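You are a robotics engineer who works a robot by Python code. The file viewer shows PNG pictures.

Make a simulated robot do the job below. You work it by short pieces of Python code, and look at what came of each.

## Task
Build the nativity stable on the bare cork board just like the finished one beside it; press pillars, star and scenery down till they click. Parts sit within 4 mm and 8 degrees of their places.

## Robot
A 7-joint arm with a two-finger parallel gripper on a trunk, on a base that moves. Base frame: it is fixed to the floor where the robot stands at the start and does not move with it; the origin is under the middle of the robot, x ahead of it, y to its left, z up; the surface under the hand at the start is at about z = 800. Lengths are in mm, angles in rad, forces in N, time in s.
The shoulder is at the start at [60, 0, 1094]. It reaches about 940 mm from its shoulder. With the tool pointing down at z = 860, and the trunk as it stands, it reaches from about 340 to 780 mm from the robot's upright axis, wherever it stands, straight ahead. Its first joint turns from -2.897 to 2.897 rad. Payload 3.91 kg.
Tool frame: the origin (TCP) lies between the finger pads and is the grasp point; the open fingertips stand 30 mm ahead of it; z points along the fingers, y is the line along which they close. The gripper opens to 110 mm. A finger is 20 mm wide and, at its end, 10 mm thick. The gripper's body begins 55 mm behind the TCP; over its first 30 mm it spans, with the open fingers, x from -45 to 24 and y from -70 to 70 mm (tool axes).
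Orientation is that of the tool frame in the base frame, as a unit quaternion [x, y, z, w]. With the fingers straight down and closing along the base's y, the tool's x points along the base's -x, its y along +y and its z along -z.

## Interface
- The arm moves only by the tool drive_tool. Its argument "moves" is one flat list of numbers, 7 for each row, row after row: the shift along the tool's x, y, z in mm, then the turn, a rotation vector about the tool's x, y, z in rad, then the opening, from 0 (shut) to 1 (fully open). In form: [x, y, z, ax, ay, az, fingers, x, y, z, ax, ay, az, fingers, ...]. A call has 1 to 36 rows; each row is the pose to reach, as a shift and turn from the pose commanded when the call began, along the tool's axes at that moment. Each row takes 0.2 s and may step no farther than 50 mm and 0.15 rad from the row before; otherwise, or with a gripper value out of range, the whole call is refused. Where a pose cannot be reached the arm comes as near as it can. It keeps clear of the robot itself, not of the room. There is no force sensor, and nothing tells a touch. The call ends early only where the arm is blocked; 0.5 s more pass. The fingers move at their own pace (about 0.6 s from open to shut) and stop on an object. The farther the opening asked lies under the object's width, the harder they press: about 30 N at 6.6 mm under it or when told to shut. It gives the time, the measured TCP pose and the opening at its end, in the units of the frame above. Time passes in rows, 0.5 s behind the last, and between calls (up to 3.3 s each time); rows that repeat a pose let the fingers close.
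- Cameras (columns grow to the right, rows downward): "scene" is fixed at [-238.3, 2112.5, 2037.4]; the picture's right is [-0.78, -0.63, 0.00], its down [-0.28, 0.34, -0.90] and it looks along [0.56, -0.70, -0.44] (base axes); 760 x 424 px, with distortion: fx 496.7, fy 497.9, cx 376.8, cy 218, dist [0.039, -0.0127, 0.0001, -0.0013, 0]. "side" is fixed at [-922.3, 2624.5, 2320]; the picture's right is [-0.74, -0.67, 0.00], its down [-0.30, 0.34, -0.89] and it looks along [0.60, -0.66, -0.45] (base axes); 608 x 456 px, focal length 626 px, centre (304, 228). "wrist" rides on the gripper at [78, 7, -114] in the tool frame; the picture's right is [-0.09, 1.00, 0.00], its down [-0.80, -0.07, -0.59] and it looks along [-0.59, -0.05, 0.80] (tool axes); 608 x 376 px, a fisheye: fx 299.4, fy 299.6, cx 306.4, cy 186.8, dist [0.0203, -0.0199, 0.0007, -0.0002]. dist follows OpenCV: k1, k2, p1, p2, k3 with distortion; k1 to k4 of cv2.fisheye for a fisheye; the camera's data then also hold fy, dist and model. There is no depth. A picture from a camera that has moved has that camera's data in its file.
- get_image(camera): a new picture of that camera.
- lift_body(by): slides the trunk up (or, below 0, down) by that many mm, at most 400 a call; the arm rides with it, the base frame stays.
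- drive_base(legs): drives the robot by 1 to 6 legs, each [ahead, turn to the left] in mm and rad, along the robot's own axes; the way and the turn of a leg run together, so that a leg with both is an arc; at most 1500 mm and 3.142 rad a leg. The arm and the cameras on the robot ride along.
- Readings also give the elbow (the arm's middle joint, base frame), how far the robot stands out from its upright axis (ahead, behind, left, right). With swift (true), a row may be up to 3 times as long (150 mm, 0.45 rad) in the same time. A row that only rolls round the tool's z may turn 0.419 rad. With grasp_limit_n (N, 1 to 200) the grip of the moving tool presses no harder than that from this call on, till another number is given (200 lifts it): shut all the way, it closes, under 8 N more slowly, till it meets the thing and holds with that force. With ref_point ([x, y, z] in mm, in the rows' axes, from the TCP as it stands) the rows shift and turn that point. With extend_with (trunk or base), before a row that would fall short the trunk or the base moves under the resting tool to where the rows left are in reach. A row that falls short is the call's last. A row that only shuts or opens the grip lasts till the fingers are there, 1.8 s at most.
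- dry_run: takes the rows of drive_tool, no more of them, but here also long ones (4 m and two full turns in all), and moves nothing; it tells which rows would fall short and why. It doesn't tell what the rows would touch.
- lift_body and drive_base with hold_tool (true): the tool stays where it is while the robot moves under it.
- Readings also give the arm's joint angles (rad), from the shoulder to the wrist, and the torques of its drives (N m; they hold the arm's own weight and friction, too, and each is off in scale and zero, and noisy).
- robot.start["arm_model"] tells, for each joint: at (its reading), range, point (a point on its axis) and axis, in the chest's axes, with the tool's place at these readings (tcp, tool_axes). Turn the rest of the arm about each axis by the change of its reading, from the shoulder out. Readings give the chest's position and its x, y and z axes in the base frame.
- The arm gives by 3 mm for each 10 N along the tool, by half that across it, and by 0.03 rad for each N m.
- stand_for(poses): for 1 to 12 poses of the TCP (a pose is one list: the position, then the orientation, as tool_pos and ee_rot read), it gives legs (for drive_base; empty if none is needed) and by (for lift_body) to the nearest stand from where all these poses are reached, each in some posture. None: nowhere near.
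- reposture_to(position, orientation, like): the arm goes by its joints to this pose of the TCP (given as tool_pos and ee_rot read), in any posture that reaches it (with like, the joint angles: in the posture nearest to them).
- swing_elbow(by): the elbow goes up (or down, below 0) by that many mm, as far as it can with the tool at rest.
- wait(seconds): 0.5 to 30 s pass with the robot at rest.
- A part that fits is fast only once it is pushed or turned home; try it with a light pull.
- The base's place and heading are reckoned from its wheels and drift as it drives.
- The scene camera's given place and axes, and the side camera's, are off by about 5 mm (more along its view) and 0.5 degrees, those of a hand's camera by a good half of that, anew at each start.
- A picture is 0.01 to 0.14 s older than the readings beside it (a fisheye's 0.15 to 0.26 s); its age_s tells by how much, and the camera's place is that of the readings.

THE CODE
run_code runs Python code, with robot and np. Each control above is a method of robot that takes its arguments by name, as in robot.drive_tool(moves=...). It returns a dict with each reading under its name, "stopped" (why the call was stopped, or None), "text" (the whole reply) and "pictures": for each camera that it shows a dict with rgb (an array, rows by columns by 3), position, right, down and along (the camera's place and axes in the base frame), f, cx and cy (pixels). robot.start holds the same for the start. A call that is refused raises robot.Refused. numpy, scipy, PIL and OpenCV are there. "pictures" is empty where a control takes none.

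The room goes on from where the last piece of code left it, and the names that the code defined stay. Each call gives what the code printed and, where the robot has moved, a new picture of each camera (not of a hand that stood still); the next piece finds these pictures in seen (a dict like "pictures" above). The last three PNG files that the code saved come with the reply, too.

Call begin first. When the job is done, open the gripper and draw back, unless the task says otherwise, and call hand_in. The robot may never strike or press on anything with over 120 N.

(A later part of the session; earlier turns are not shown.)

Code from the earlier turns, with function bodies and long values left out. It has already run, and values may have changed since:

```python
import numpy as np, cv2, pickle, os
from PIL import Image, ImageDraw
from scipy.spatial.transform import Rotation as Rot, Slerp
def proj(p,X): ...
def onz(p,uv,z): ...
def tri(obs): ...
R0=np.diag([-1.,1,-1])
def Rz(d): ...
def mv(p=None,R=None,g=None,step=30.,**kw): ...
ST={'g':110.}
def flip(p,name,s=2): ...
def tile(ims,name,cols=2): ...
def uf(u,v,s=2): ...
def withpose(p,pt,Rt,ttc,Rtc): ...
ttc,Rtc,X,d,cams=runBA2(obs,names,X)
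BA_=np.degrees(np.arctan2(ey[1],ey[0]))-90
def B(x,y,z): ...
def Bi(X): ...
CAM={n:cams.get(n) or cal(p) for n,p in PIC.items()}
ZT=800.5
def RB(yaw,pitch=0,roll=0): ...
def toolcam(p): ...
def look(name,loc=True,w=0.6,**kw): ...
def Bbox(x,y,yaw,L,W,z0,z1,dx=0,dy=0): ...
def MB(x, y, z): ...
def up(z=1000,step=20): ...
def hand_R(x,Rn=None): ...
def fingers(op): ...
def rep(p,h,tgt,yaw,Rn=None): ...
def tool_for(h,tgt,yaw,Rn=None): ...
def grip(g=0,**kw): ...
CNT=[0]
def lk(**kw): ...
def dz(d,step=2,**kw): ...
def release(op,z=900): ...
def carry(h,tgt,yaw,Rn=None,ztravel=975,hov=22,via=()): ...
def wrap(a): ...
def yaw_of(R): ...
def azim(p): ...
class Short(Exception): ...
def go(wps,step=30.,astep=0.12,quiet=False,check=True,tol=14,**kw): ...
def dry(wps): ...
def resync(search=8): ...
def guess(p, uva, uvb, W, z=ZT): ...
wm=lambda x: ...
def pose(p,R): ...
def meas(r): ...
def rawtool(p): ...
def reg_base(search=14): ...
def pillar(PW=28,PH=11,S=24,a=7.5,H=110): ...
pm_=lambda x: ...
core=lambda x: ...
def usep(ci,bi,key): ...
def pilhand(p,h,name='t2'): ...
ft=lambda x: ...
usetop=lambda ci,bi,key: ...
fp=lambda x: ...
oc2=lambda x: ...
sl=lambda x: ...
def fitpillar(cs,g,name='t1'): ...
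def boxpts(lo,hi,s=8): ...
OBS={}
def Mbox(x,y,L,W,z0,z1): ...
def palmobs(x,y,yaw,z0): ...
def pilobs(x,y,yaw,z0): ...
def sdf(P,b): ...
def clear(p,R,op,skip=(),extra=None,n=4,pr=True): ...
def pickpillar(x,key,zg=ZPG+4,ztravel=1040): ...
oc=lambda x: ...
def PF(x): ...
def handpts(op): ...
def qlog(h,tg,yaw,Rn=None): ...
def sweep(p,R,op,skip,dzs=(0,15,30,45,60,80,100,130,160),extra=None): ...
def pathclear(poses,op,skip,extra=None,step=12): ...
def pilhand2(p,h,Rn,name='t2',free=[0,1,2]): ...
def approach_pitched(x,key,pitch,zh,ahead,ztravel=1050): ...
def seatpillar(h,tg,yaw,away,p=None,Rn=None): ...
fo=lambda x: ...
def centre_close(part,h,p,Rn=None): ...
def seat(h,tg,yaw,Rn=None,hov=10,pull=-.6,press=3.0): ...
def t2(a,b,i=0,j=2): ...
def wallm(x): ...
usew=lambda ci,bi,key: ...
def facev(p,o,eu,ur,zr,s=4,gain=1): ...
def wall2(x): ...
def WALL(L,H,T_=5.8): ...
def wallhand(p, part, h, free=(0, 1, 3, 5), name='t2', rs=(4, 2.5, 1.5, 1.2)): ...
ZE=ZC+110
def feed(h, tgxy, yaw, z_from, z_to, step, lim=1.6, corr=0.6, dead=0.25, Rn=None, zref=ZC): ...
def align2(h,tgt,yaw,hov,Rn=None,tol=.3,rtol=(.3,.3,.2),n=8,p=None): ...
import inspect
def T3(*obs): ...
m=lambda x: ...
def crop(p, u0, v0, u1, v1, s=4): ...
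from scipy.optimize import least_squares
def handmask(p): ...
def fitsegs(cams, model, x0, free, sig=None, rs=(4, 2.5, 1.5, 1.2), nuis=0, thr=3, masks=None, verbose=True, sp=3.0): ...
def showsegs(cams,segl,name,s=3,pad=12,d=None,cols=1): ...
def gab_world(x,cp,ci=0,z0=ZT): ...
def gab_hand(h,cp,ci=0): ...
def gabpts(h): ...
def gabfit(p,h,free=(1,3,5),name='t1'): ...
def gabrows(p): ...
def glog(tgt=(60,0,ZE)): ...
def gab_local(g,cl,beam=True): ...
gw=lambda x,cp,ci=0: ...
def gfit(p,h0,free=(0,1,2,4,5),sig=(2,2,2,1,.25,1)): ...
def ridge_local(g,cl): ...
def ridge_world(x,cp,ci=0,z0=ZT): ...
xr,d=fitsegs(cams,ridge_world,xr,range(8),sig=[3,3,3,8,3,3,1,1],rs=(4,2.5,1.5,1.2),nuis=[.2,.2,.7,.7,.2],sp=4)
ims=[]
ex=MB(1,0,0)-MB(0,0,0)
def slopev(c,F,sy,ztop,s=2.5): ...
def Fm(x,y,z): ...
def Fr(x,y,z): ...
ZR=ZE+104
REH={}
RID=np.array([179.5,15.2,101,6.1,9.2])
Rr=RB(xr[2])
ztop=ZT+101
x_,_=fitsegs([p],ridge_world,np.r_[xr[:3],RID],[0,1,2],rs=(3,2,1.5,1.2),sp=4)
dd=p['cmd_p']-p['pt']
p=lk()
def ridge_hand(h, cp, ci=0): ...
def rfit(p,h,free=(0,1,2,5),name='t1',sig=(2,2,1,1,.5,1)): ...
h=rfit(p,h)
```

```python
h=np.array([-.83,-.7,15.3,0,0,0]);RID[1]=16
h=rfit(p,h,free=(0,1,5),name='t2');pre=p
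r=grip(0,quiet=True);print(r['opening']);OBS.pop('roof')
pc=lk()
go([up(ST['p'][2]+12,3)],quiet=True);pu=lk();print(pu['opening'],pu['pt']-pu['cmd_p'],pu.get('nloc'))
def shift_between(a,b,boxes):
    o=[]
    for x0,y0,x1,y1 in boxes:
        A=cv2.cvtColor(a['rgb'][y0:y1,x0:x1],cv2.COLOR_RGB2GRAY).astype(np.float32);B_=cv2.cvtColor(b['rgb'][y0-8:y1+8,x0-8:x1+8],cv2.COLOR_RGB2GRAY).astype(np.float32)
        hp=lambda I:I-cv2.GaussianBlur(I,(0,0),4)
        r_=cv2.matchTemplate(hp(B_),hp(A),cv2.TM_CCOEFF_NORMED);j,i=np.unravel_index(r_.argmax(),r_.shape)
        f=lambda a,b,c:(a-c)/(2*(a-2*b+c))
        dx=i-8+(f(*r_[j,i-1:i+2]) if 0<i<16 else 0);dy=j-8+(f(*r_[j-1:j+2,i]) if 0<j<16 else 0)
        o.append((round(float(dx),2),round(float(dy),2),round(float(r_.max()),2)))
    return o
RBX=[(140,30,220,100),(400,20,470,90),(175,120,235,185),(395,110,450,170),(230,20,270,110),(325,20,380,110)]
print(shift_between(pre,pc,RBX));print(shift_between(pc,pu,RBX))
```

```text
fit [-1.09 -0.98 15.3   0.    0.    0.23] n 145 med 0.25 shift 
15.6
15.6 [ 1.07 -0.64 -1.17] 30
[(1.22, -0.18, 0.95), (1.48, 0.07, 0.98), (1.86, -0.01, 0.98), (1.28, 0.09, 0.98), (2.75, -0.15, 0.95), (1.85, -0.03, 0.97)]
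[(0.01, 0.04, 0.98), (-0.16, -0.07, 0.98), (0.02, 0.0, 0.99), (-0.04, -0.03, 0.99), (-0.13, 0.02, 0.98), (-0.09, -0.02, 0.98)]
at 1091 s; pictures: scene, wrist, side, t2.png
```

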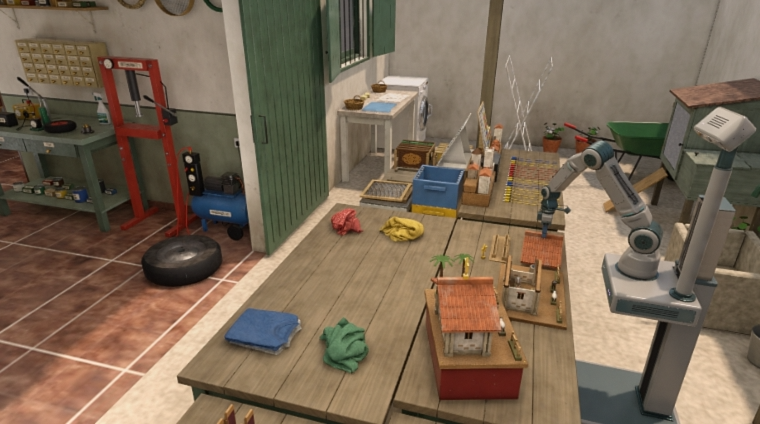

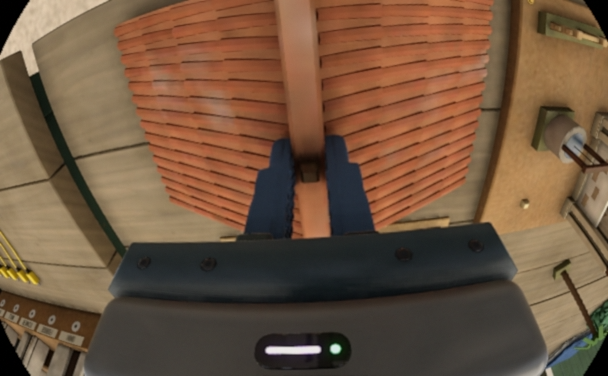

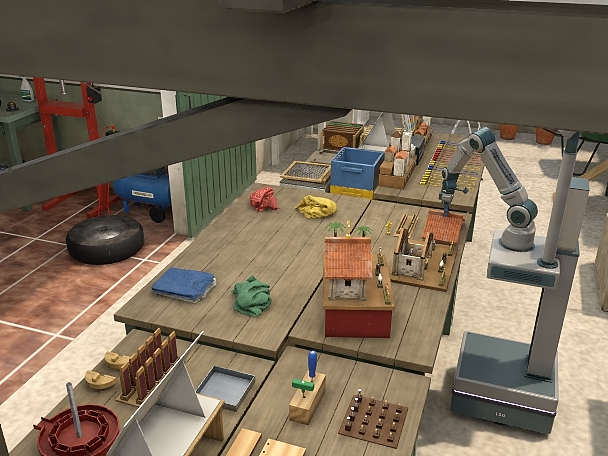

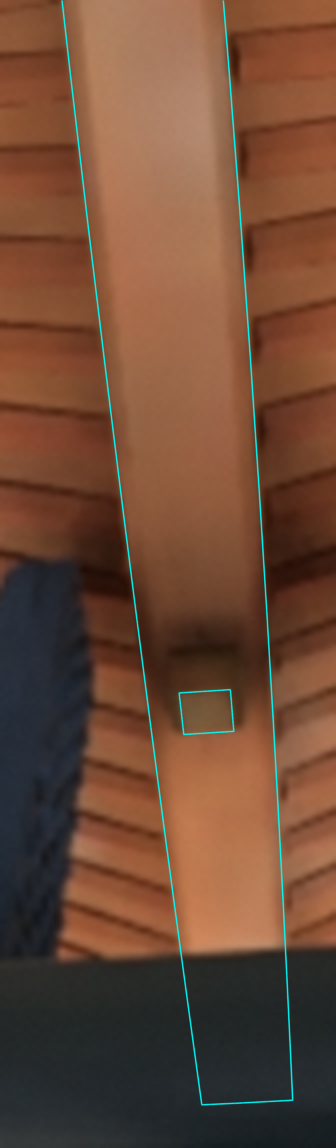

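```python
er=np.degrees(Rot.from_matrix(pc['Rt'].T@Rz(BA_+x_[2])@R0.T).as_rotvec());print(er)
h=np.array([-.9,.05,15.3,0,er[1],0]);ref=pu
pt,Rt=tool_for(h,(0,0,ZR+30),0)
go([up(1160,15),(B(-40,-250,1160),Rt,None,20),(np.array([pt[0],pt[1],1160]),Rt,None,20)],quiet=True);p=lk();print(p['opening'],p.get('nloc'),shift_between(ref,p,RBX))
go([(pt,None,None,10)],quiet=True);p=lk();print(p.get('nloc'),p.get('corr'),shift_between(ref,p,RBX));rep(p,h,(0,0,ZR),0);flip(p,'t2')
```

```text
[ 0.16 -0.08  0.26]
locate: too few 0
15.6 0 [(0.04, 0.07, 0.97), (-0.01, -0.03, 0.98), (-0.08, 0.03, 0.99), (0.01, -0.01, 0.99), (-0.17, 0.05, 0.98), (0.09, 0.01, 0.98)]
locate: too few 3
0 None [(0.03, 0.08, 0.97), (-0.03, -0.03, 0.98), (-0.07, 0.03, 0.99), (0.02, -0.01, 0.99), (-0.13, 0.06, 0.98), (0.1, 0.01, 0.98)]
part err [-0.6  -0.3  29.84] rot [ 0.23  0.18 -0.03] | tool true-cmd [-0.55 -0.37 -0.15]
at 1103 s; pictures: scene, wrist, side, t2.png
```

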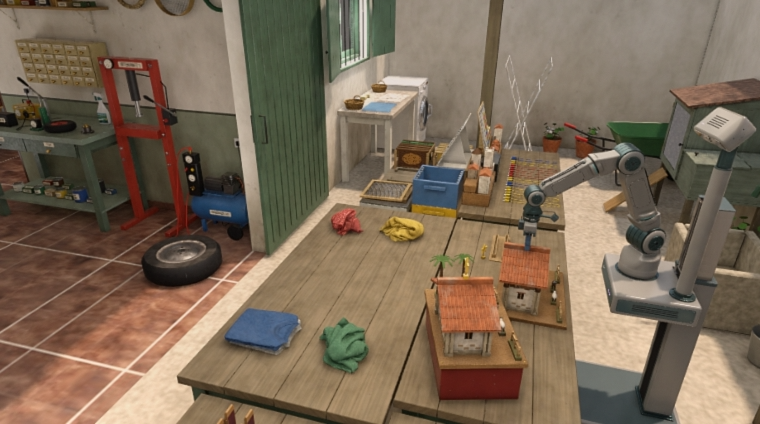

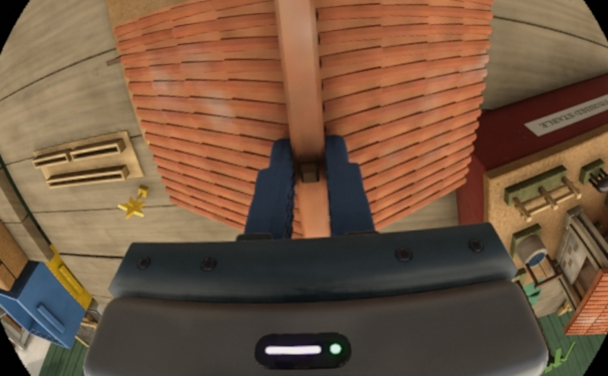

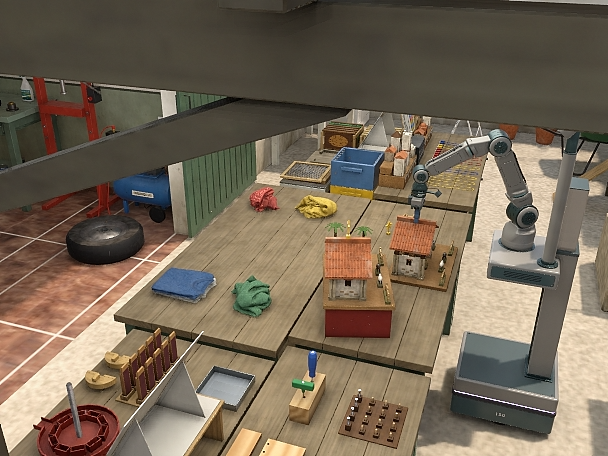

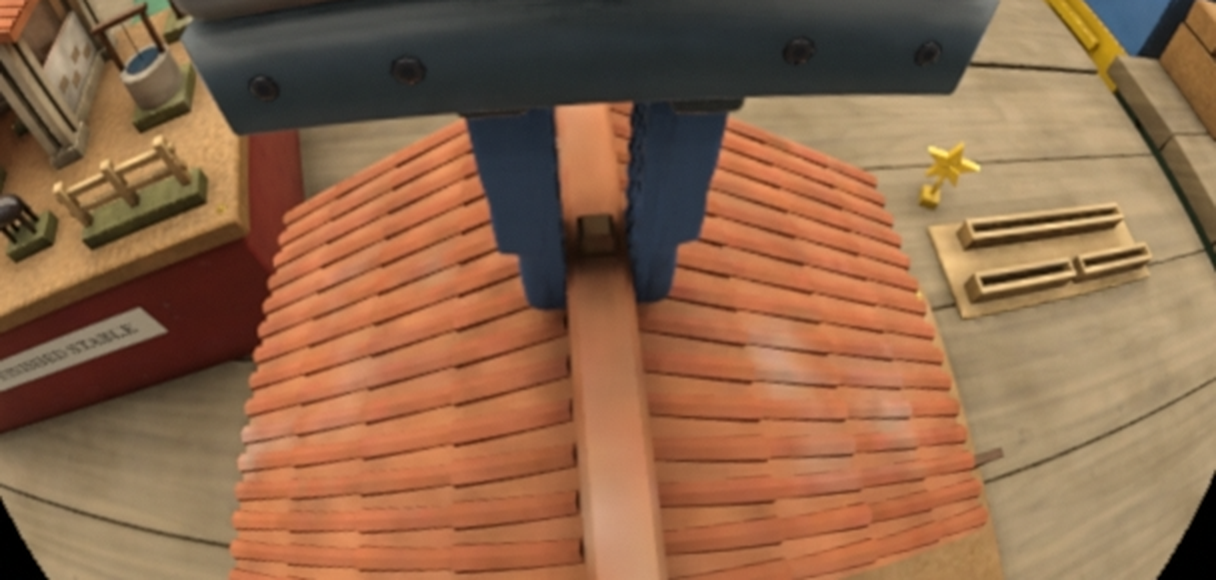

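```python
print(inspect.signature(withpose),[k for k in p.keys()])
def repose(p,dt,dr):
    D=Rot.from_rotvec(dr).as_matrix();return withpose(p,p['pt']+dt,D@p['Rt'],ttc,Rtc)
def reloc(p,ref,P3,half=9,search=6,it=3):
    gr=lambda c:(lambda I:cv2.GaussianBlur(I,(0,0),.7)-cv2.GaussianBlur(I,(0,0),5))(cv2.cvtColor(c['rgb'],cv2.COLOR_RGB2GRAY).astype(np.float32))
    A,Bm=gr(ref),gr(p);p0=p;v=np.zeros(6)
    for k in range(it):
        ob=[]
        for P in P3:
            w=P-ref['position'];D=np.linalg.norm(w);w/=D;e1=np.cross(w,[0,0,1.]);e1/=np.linalg.norm(e1);e2=np.cross(w,e1);s=D/300/2
            def patch(c,I,n):
                a=np.arange(-n,n+1)*s;U,V=np.meshgrid(a,a);m=proj(c,P+U.reshape(-1,1)*e1+V.reshape(-1,1)*e2).astype(np.float32).reshape(2*n+1,2*n+1,2)
                return cv2.remap(I,m[...,0],m[...,1],cv2.INTER_CUBIC)
            n=half*2;m=search*2 if k==0 else 4
            r_=cv2.matchTemplate(patch(p,Bm,n+m),patch(ref,A,n),cv2.TM_CCOEFF_NORMED);j,i=np.unravel_index(r_.argmax(),r_.shape)
            if r_.max()<.8 or not(0<i<2*m and 0<j<2*m): continue
            f=lambda a,b,c:(a-c)/(2*(a-2*b+c))
            ob.append((P,proj(p,P+s*((i-m+f(*r_[j,i-1:i+2]))*e1+(j-m+f(*r_[j-1:j+2,i]))*e2))[0]))
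        if len(ob)<5: print('reloc: few',len(ob));return p0
        Pw=np.array([o[0] for o in ob]);q=np.array([o[1] for o in ob])
        s_=least_squares(lambda v:np.r_[(proj(repose(p0,v[:3],v[3:]*1e-3),Pw)-q).ravel(),v[:3]*.03,v[3:]*.04],v,loss='soft_l1',f_scale=.15);v=s_.x;p=repose(p0,v[:3],v[3:]*1e-3)
    p=dict(p);p['nloc']=len(ob);p['med']=np.median(np.abs(s_.fun[:-6]));p['cmd_p']=p0['cmd_p'];return p
rf=REH[1066]
r56=REH[1056]
LM=np.array([onz(r56,[uf(u,v)],z)[0] for u,v,z in [(990,275,ZT+20),(1085,262,ZT+20),(1148,246,ZT+20),(985,218,ZT+20),(1120,205,ZT+20),(978,298,ZT+4),(960,150,ZT+55),(941,185,ZT+10),(60,190,990),(105,165,990),(150,135,990),(170,175,968),(80,220,968),(145,80,972),(50,140,966),(204,189,958.5),(1105,50,ZT+20),(115,312,890),(45,340,890)]])
for z_ in (1090,1056):
    c=REH[z_];c0=dict(repose(c,np.array([1.,-1,1]),np.zeros(3)));c0['cmd_p']=c['cmd_p'];q=reloc(c0,rf,LM);print(z_,q['pt']-c['pt'],q['nloc'],q['med'])
p=reloc(p,rf,LM);print(p['nloc'],p['med']);rep(p,h,(0,0,ZR),0)
```

```text
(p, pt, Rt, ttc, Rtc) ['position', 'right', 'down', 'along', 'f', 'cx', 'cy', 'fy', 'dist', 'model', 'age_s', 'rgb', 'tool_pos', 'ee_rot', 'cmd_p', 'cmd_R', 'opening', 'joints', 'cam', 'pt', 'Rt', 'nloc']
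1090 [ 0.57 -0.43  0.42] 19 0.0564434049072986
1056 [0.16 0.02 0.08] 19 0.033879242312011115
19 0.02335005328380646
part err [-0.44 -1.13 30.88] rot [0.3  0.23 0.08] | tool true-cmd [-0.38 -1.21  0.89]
at 1103 s; pictures: none, as the robot has not moved
```

```python
_lk=lk
def lk2():
    CNT[0]+=1;n='k%d'%CNT[0];p=look(n,loc=False,w=.5);p=reloc(p,REH[1056] if p['pt'][2]<1062 else rf,LM);CAM[n]=p;return p
lk=lk2
try:
    p=align2(h,(0,0,ZR),0,22,rtol=(.2,.3,.3),tol=.5,n=3,p=p)
    ok,p=feed(h,(0,0),0,None,ZR+6,2.5,lim=1.6,zref=ZR,dead=.4);print(ok,shift_between(ref,p,RBX))
    if ok: ok,p=feed(h,(0,0),0,None,ZR-5,1,lim=1.8,corr=.25,dead=.6,zref=ZR);print(ok,shift_between(ref,p,RBX))
finally: lk=_lk
```

```text
part err [-0.44 -1.13 30.88] rot [0.3  0.23 0.08] | tool true-cmd [-0.38 -1.21  0.89]
part err [-0.    0.11 22.49] rot [-0.22  0.03  0.04] | tool true-cmd [-0.37 -1.05  1.38]
part err [-0.06  0.57 22.03] rot [ 0.14 -0.12  0.05] | tool true-cmd [-0.47 -0.52  1.41]
  e [ 0.33 -0.08 20.11] rot [ 0.14 -0.11  0.06] off 2.01 lat [ 0.12 -0.77] n 19
  e [-0.21  0.04 17.62] rot [ 0.12 -0.09  0.05] off 2.02 lat [-0.41 -0.64] n 19
  e [-0.02  0.35 14.94] rot [ 0.08 -0.13  0.07] off 1.84 lat [-0.23 -0.33] n 19
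  e [-0.18 -0.46 12.01] rot [ 0.08 -0.13  0.07] off 1.41 lat [-0.39 -1.13] n 19
  e [0.19 0.28 9.72] rot [ 0.1  -0.13  0.07] off 1.62 lat [-0.02 -0.67] n 19
  e [-0.15  0.75  7.3 ] rot [ 0.06 -0.09  0.05] off 1.70 lat [-0.35 -0.2 ] n 19
  e [0.36 0.06 6.23] rot [ 0.05 -0.08  0.05] off 1.93 lat [ 0.16 -0.43] n 19
True [(0.11, 0.11, 0.97), (-0.11, -0.06, 0.98), (-0.05, 0.03, 0.99), (0.02, -0.01, 0.99), (-0.18, 0.08, 0.97), (0.04, -0.0, 0.98)]
  e [0.6  0.35 5.16] rot [ 0.04 -0.06  0.05] off 1.86 lat [ 0.4  -0.14] n 19
  e [0.07 0.22 3.45] rot [ 0.07 -0.1   0.06] off 1.15 lat [-0.14 -0.27] n 19
  e [0.32 0.61 2.56] rot [ 0.03 -0.04  0.05] off 1.26 lat [0.14 0.13] n 19
  e [0.47 0.5  1.99] rot [ 0.05 -0.08  0.06] off 1.70 lat [0.27 0.15] n 19
  e [0.63 0.75 1.44] rot [ 0.03 -0.03  0.05] off 2.15 lat [0.45 0.42] n 19
  e [0.91 1.06 0.33] rot [0.02 0.01 0.05] off 2.03 lat [0.89 0.92] n 19
  e [ 0.39  0.44 -0.35] rot [0.04 0.06 0.  ] off 2.35 lat [0.61 0.55] n 19
  e [ 0.37  0.64 -0.47] rot [0.06 0.07 0.03] off 3.24 lat [0.59 0.75] n 19
  e [ 0.41  0.79 -0.49] rot [0.06 0.08 0.01] off 4.21 lat [0.64 1.07] n 19
RESISTS
False [(0.11, 0.1, 0.97), (-0.14, -0.08, 0.98), (0.01, 0.02, 0.99), (0.01, -0.01, 0.99), (-0.14, 0.07, 0.97), (-0.01, -0.01, 0.98)]
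at 1122 s; pictures: scene, wrist, side
```

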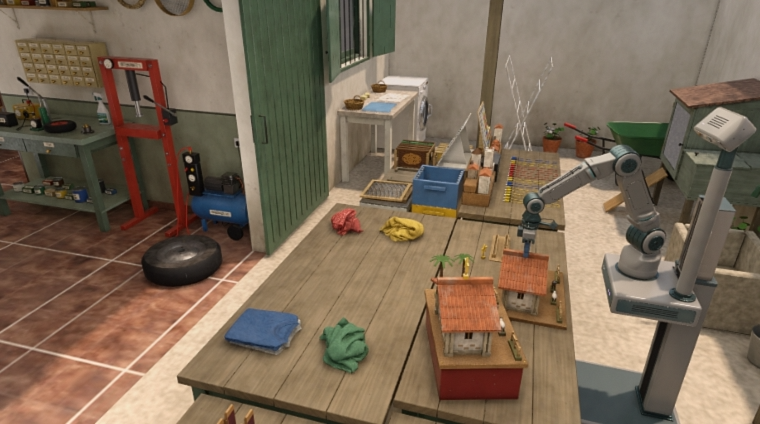

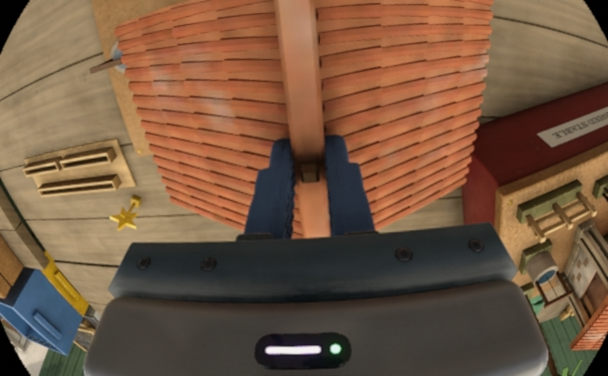

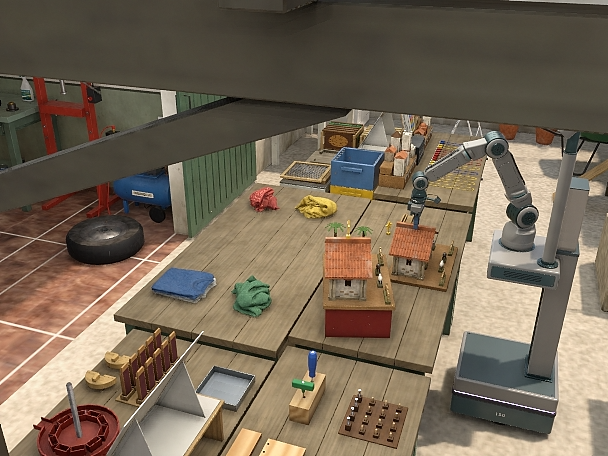

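```python
dz(1.8,1);release(36,1110)
OBS['roof']=[Bbox(0,0,0,182,18,ZE,ZR+10)]+[Bbox(0,0,0,182,2*w,ZE,ZE+90-.528*(w-20)) for w in(20,40,60,80,100,120,146)]
mv(B(-95,0,1110),RB(0,0),70,quiet=True);p=look('rf1');flip(p,'t2')
mv(B(-10,-90,1110),RB(90,0),70,quiet=True);p=look('rf2');flip(p,'t3')
rw=lambda x,cp,ci=0:ridge_world(x,cp,ci,ZR-101)
cams=[CAM['rf1'],CAM['rf2']]
xq,d=fitsegs(cams,rw,np.r_[0,0,0,179.5,15.2,101,6.1,9.2],[0,1,2,3,4,5,6,7],sig=[3,3,3,1,1,2,.5,1],rs=(2.5,1.5,1.2),sp=3)
showsegs(cams,[rw(xq,c['position']) for c in cams],'t1',3,cols=2)
```

```text
locate n 176 inl 175 med px 0.11 corr [ 0.68 -1.5   1.38  0.03  0.03  0.15]
locate n 38 inl 38 med px 0.10 corr [ 1.58 -0.9   0.14  0.06 -0.04  0.04]
fit [  0.29   1.19  -0.1  179.84  15.66  98.67   5.91   9.49] n 166 med 0.19 shift
at 1131 s; pictures: scene, wrist, side, t2.png, t3.png, t1.png
```

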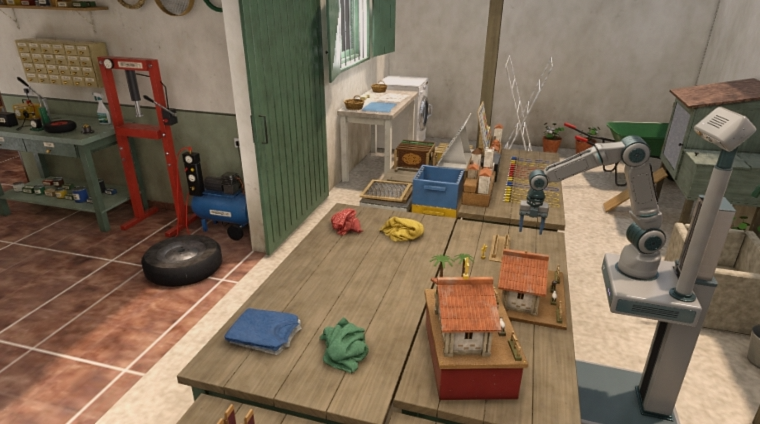

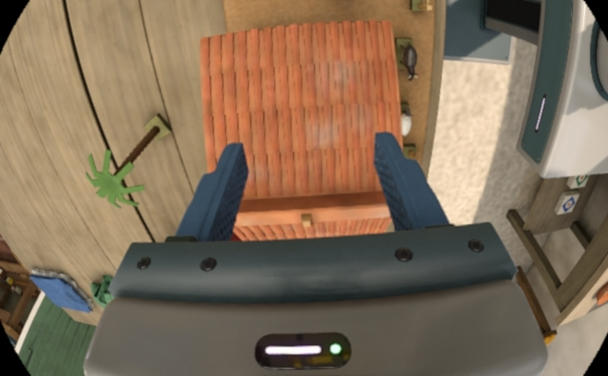

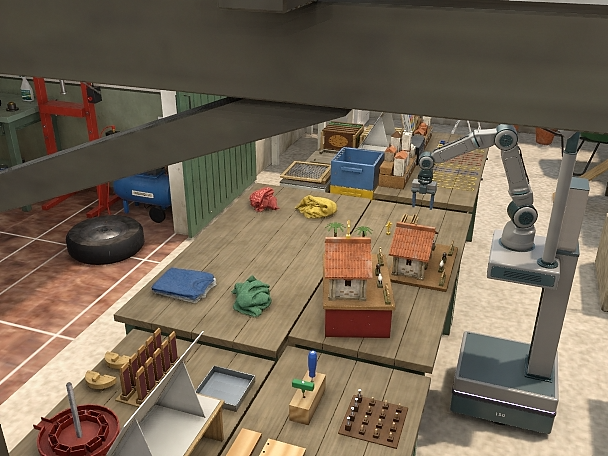

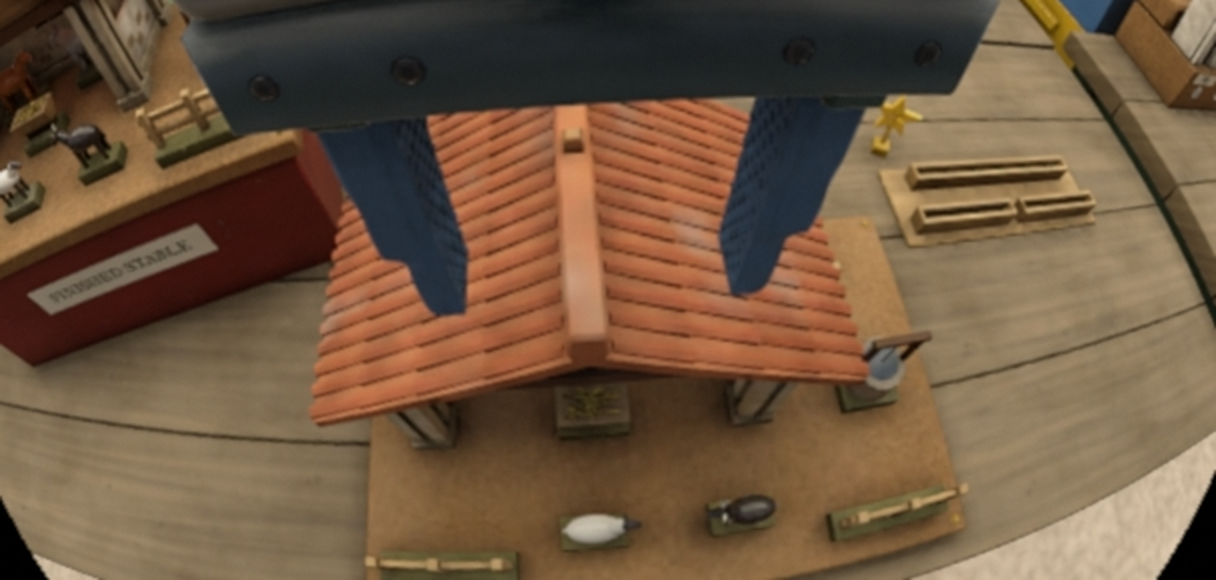

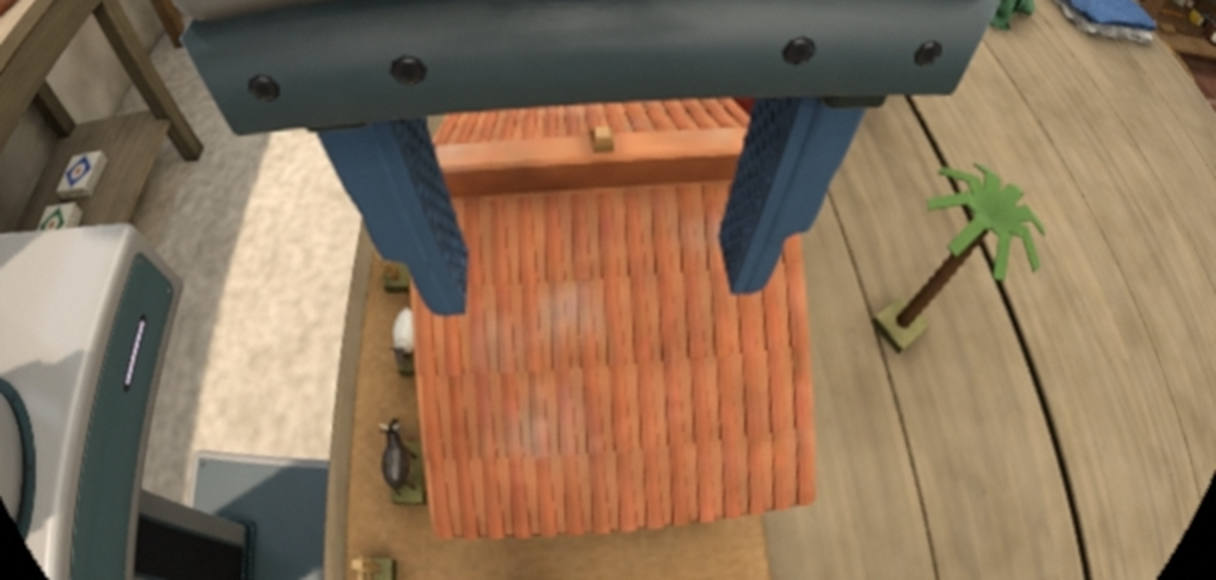

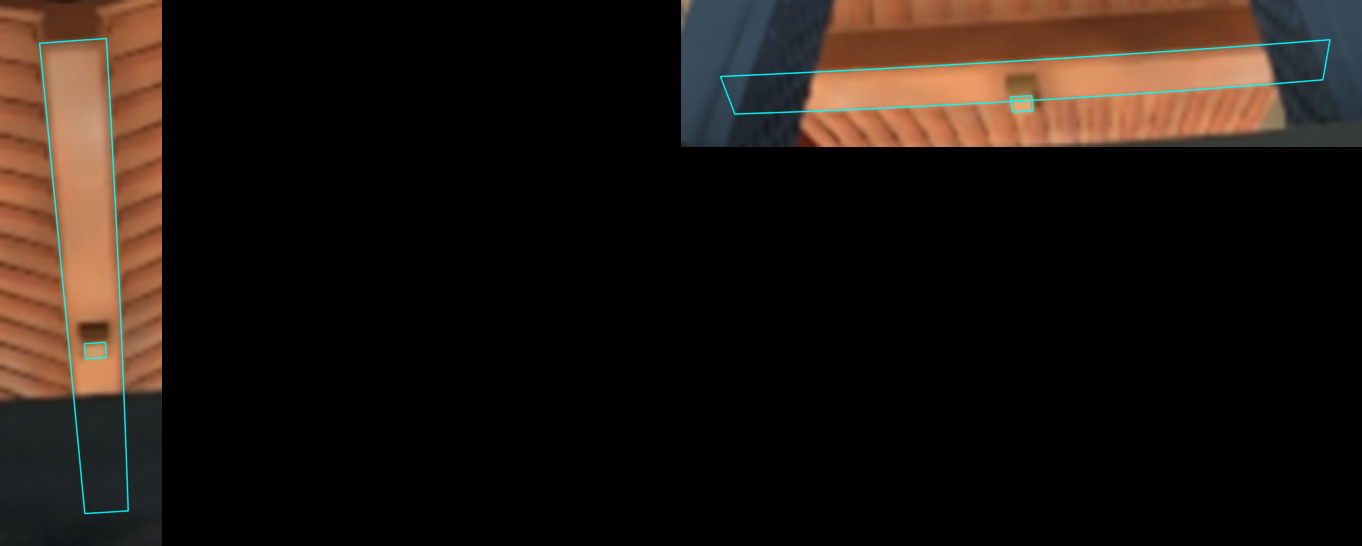

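```python
mv(B(0,0,ZR+47),RB(90),60,step=15,quiet=True);p=look('sp1');flip(p,'t2')
mv(B(0,45,ZR+60),RB(90),60,step=15,quiet=True);p=look('sp2')
go([up(1110,20),(B(120,-250,1110),RB(60),None),(B(165,-311,935),RB(10,-10),None)],quiet=True);p=look('st1')
mv(B(186,-325,925),RB(100),quiet=True);p=look('st2')
def around(c,P,r=40,s=6):
    q=proj(c,P)[0].astype(int);x0,y0=np.clip(q-r,0,[608-2*r,376-2*r]);return np.array(Image.fromarray(c['rgb'][y0:y0+2*r,x0:x0+2*r][::-1,::-1]).resize((2*r*s,2*r*s),Image.LANCZOS))
tile([around(CAM[n],B(184,-311,ZT+38),50) for n in('st1','st2')],'t1',2)
```

```text
locate: too few 0
locate: too few 0
locate: too few 3
locate n 6 inl 6 med px 0.07 corr [ 0.85 -0.23 -0.75 -0.   -0.04  0.03]
at 1144 s; pictures: scene, wrist, side, t2.png, t1.png
```

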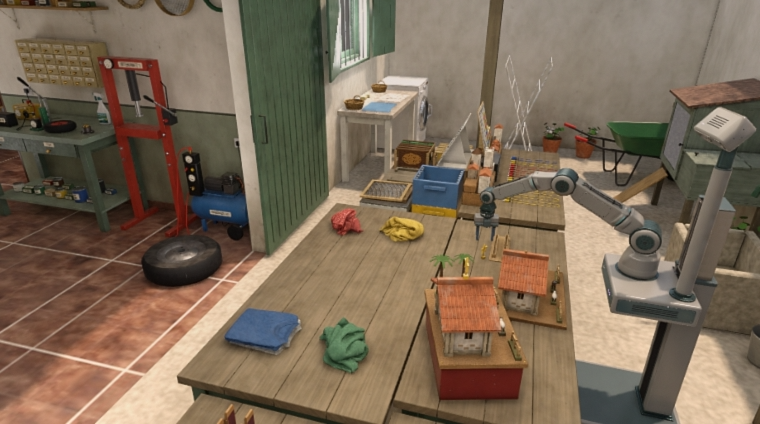

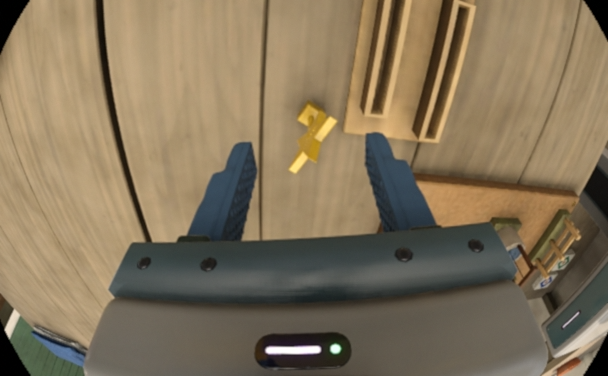

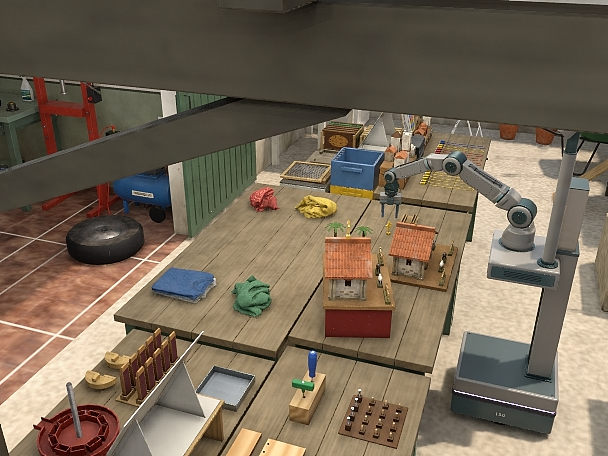

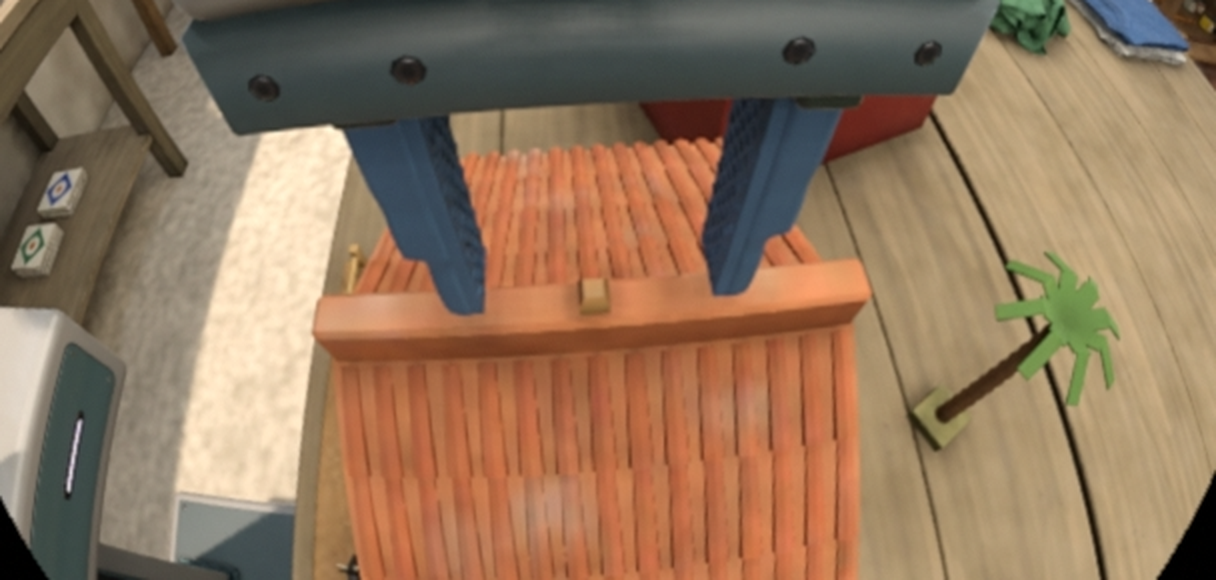

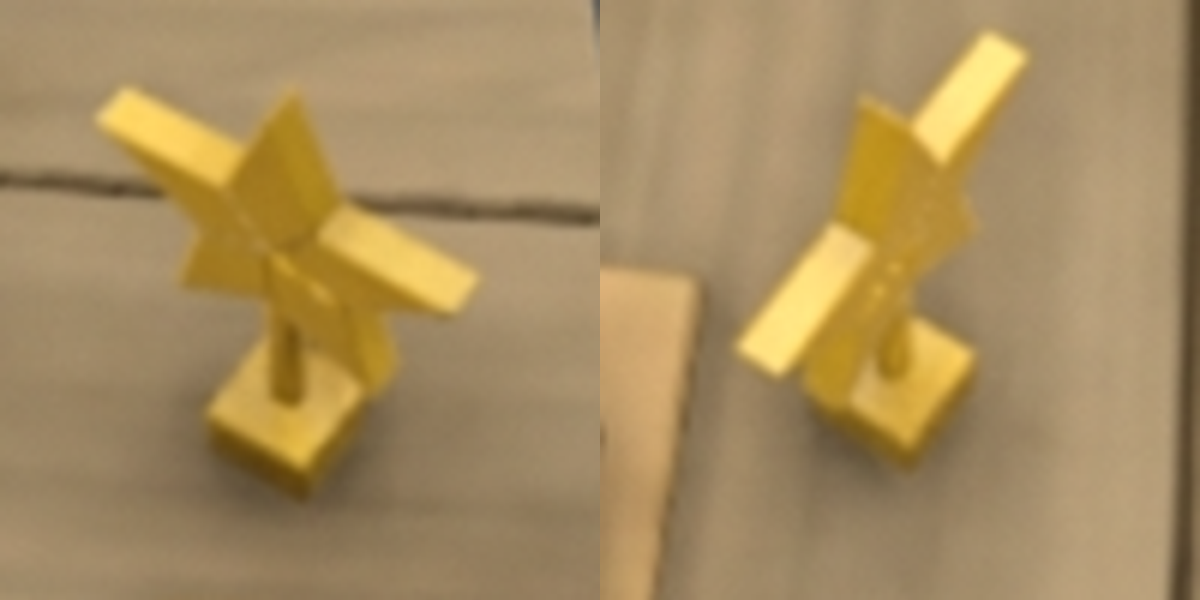

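```python
def star_local(g,cl,foot=True):
    F,Hf,Ro,Ri,Hc,Tt=g;A=lambda *a:np.array(a,float);S=[];z=np.zeros(3)
    P=[(((Ro if k%2==0 else Ri)*np.sin(k*np.pi/5)),Hc+(Ro if k%2==0 else Ri)*np.cos(k*np.pi/5)) for k in range(10)]
    for k in (1,8):   # the two level top faces
        a,b=P[k],P[k+1]
        for s_ in(-1,1): S.append((A(a[0],s_*Tt/2,a[1]),A(b[0],s_*Tt/2,b[1])))
    for k in (2,8): S.append((A(P[k][0],-Tt/2,P[k][1]),A(P[k][0],Tt/2,P[k][1])))
    for ax in (0,1):
        for s_ in(-1,1):
            e=lambda t,zz:(A(s_*F/2,t*F/2,zz) if ax==0 else A(t*F/2,s_*F/2,zz))
            vis=s_*cl[ax]>F/2+5
            S.append((e(-1,Hf),e(1,Hf)) if vis and foot else (z,z));S.append((e(-1,0),e(1,0)) if vis and foot else (z,z))
    return S
def star_world(x,cp,ci=0,z0=ZT):
    o=B(x[0],x[1],z0);R=Rz(BA_+x[2]);return [(o+R@a,o+R@b) for a,b in star_local(x[3:9],R.T@(cp-o))]
def ar(n,u,v,P=B(184,-311,ZT+38),r=50,s=6):
    q=proj(CAM[n],P)[0].astype(int);return (CAM[n],(q[0]+r-1-((u+.5)/s-.5),q[1]+r-1-((v+.5)/s-.5)))
for a,b in [((113,103),(1008-600,42)),((468,293),(757-600,362)),((290,92),(878-600,102)),((288,395),(893-600,372))]:
    r_=tri([ar('st1',*a),ar('st2',*b)]);print(Bi(r_[0])-[0,0,ZT],r_[1])
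```

```text
[ 195.05 -288.3    60.24] [0.27, 0.28]
[ 171.49 -331.37   60.39] [0.03, 0.03]
[ 182.46 -310.78   80.93] [0.41, 0.43]
[ 183.26 -310.15   11.83] [0.2, 0.2]
at 1144 s; pictures: none, as the robot has not moved
```

```python
cams=[CAM['st1'],CAM['st2']]
xst,d=fitsegs(cams,star_world,np.array([183.3,-309.9,61.3,17,12,26,10,52.3,5.5]),range(9),sig=[2,2,2,2,1,1,1,1,1],rs=(2,1.5,1.2),nuis=.4,sp=1.5)
showsegs(cams,[star_world(xst,c['position']) for c in cams],'t2',6,cols=2,d=d)
STR=xst[3:9].copy();Rs=RB(xst[2])
print(sweep(B(xst[0],xst[1],ZT+34),Rs,32,('star','table')))
mv(B(xst[0],xst[1],920),Rs,32,quiet=True);p=look('st3');print(Bi(p['pt']),Bi(p['cmd_p']))
x_,_=fitsegs([p],star_world,xst,[0,1,2],rs=(2.5,1.5,1.2),sp=1.5)
showsegs([p],[star_world(x_,p['position'])],'t1',8)
```

```text
fit [ 183.2  -309.6    61.32   15.81   11.09   25.84   10.59   52.06    5.95] n 269 med 0.12 shift [[-0.0, -0.1, 0.1], [0.0, 0.1, -0.1]]
[(1.6, 'finger', 'rack'), (62.0, 'body', 'rack'), (72.7, 'finger', 'board')]
locate n 75 inl 75 med px 0.08 corr [ 0.22 -0.47 -0.63  0.02 -0.02  0.04]
[ 183.33 -310.12  918.79] [ 183.2 -309.6  920. ]
fit [ 183.46 -309.85   60.83   15.81   11.09   25.84   10.59   52.06    5.95] n 130 med 0.29 shift
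at 1146 s; pictures: scene, wrist, side, t2.png, t1.png
```

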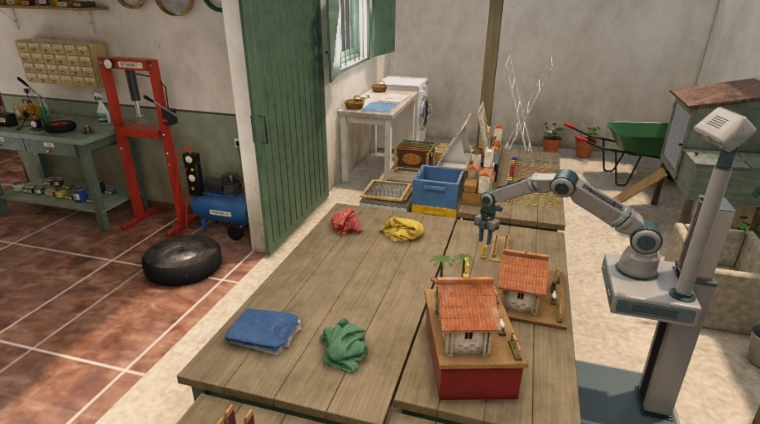

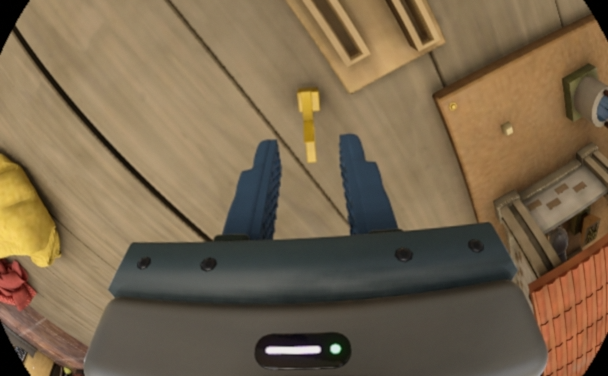

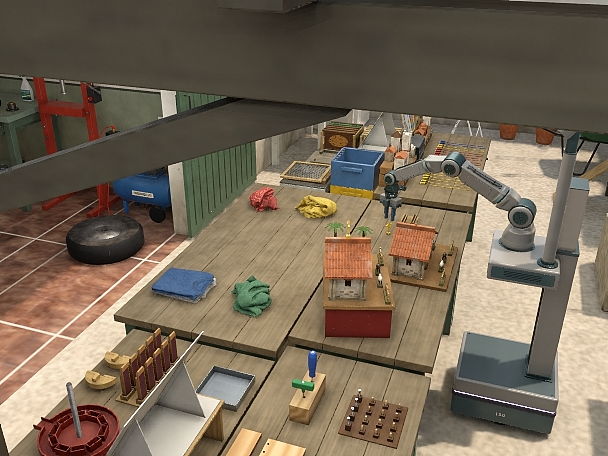

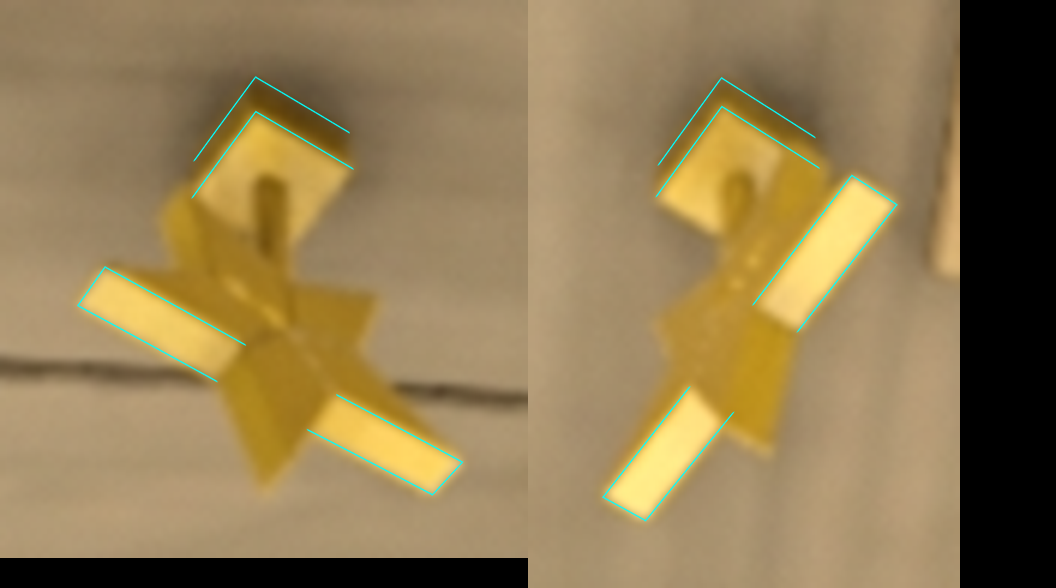

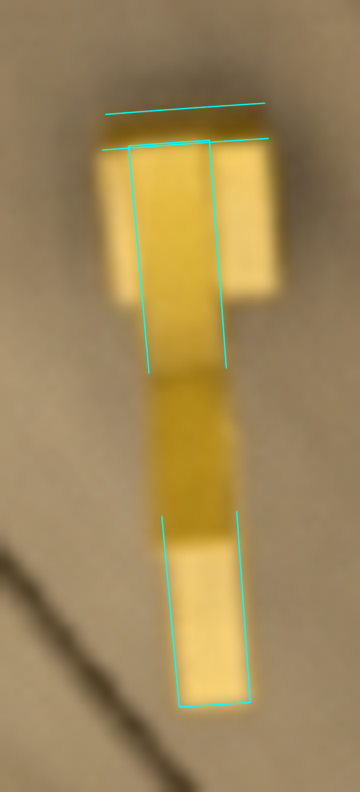

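```python
c_=onz(p,[(352,92),(366,56)],ZT+3)[0];print('rack corner in tool axes',p['Rt'].T@(c_-B(x_[0],x_[1],ZT)))
STR=np.array([16,11,25.9,10.4,52.1,6.]);Rs=RB(61.1);dd=p['cmd_p']-p['pt']
go([(B(x_[0],x_[1],915)+dd,Rs,26),(B(x_[0],x_[1],860)+dd,None,None,10)],quiet=True);p=lk();print(Bi(p['pt']),p.get('nloc'));dd=p['cmd_p']-p['pt']
go([(B(x_[0],x_[1],ZT+34)+dd,None,None,6)],quiet=True);p=lk();print(Bi(p['pt']),p.get('nloc'))
def star_hand(h,cp,ci=0):
    R=hand_R(h);o=h[:3];S=[(o+R@a,o+R@b) for a,b in star_local(STR,R.T@(cp-o))]
    F,Hf=STR[:2]
    for s_ in(-1,1): S.append((o+R@[F/2,s_*F/2,Hf],o+R@[F/2,s_*4.5,Hf]))
    return S
def sfit(p,h,free=(0,1,5),name='t1',sig=(2,2,.5,1,.5,1)):
    tc=toolcam(p);x,_=fitsegs([tc],star_hand,h,free,sig=sig,rs=(2.5,1.5,1.2),masks=[handmask(p)],sp=1.5)
    if name: showsegs([tc],[star_hand(x,tc['position'])],name,7)
    return x
h=np.r_[p['Rt'].T@(B(x_[0],x_[1],ZT)-p['pt']),0,0,0];print(h);h=sfit(p,h)
```

```text
rack corner in tool axes [ 2.38 34.8  -2.98]
[ 183.63 -310.53  861.24] 54
[ 182.84 -309.47  834.1 ] 34
[ 0.24 -0.76 33.6   0.    0.    0.  ]
fit [ 0.   -0.89 33.6   0.    0.    0.07] n 106 med 0.25 shift
at 1150 s; pictures: scene, wrist, side, t1.png
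```

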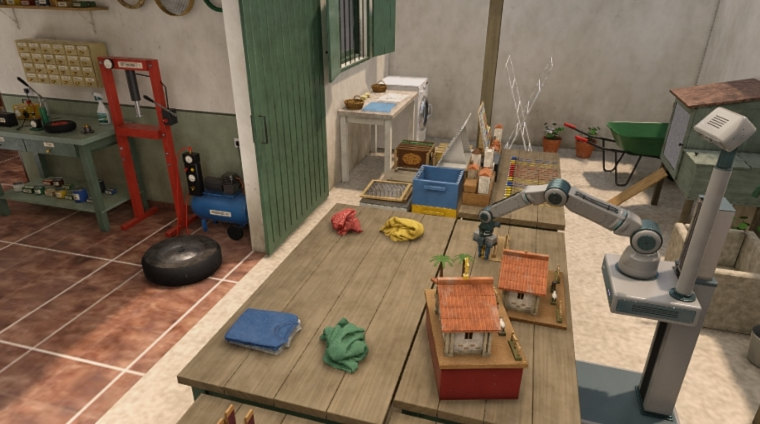

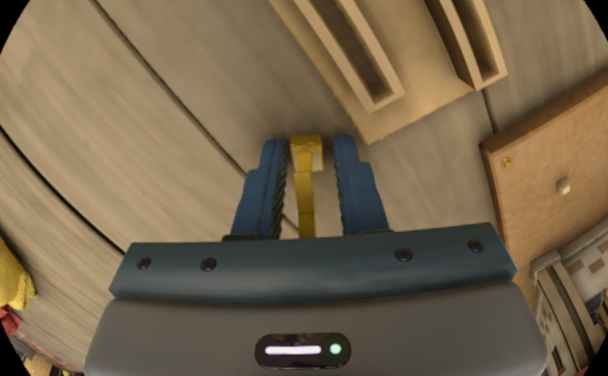

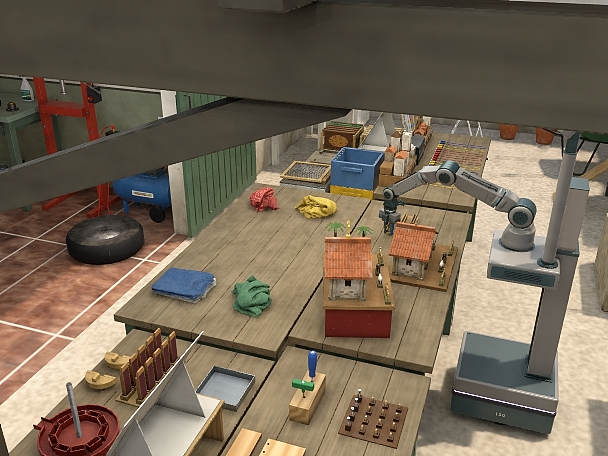

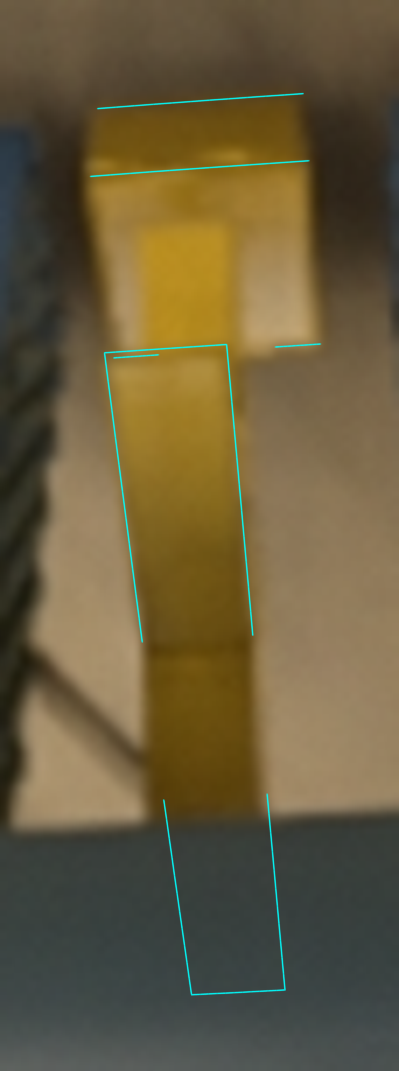

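```python
mv(ST['p']+ST['R']@[0,-.7,0],quiet=True);p=lk();hz=(p['Rt'].T@(B(x_[0],x_[1],ZT)-p['pt']))[2]
r=grip(0,quiet=True);print(r['opening'],hz);OBS.pop('star')
go([up(ST['p'][2]+16,4),up(1120,20)],quiet=True);p=lk()
h=sfit(p,np.array([0,0,hz,0,0,0]));print(p['opening'])
for n in ('sp1','sp2'):
    c=CAM[n];x1,_=fitsegs([c],rw,xq,[0,1,2,5],rs=(2.5,1.5,1.2),sp=2)
    if n=='sp1': xs1=x1;showsegs([c],[rw(x1,c['position'])],'t2',4)
```

```text
15.6 33.703696563994455
fit [-0.63  0.   33.7   0.    0.    0.03] n 41 med 0.16 shift 
15.6
fit [ -0.49   2.25  -0.04 179.84  15.66  98.48   5.91   9.49] n 280 med 0.19 shift 
fit [ -0.02   2.32   0.05 179.84  15.66  96.22   5.91   9.49] n 292 med 0.23 shift
at 1156 s; pictures: scene, wrist, side, t1.png, t2.png
```

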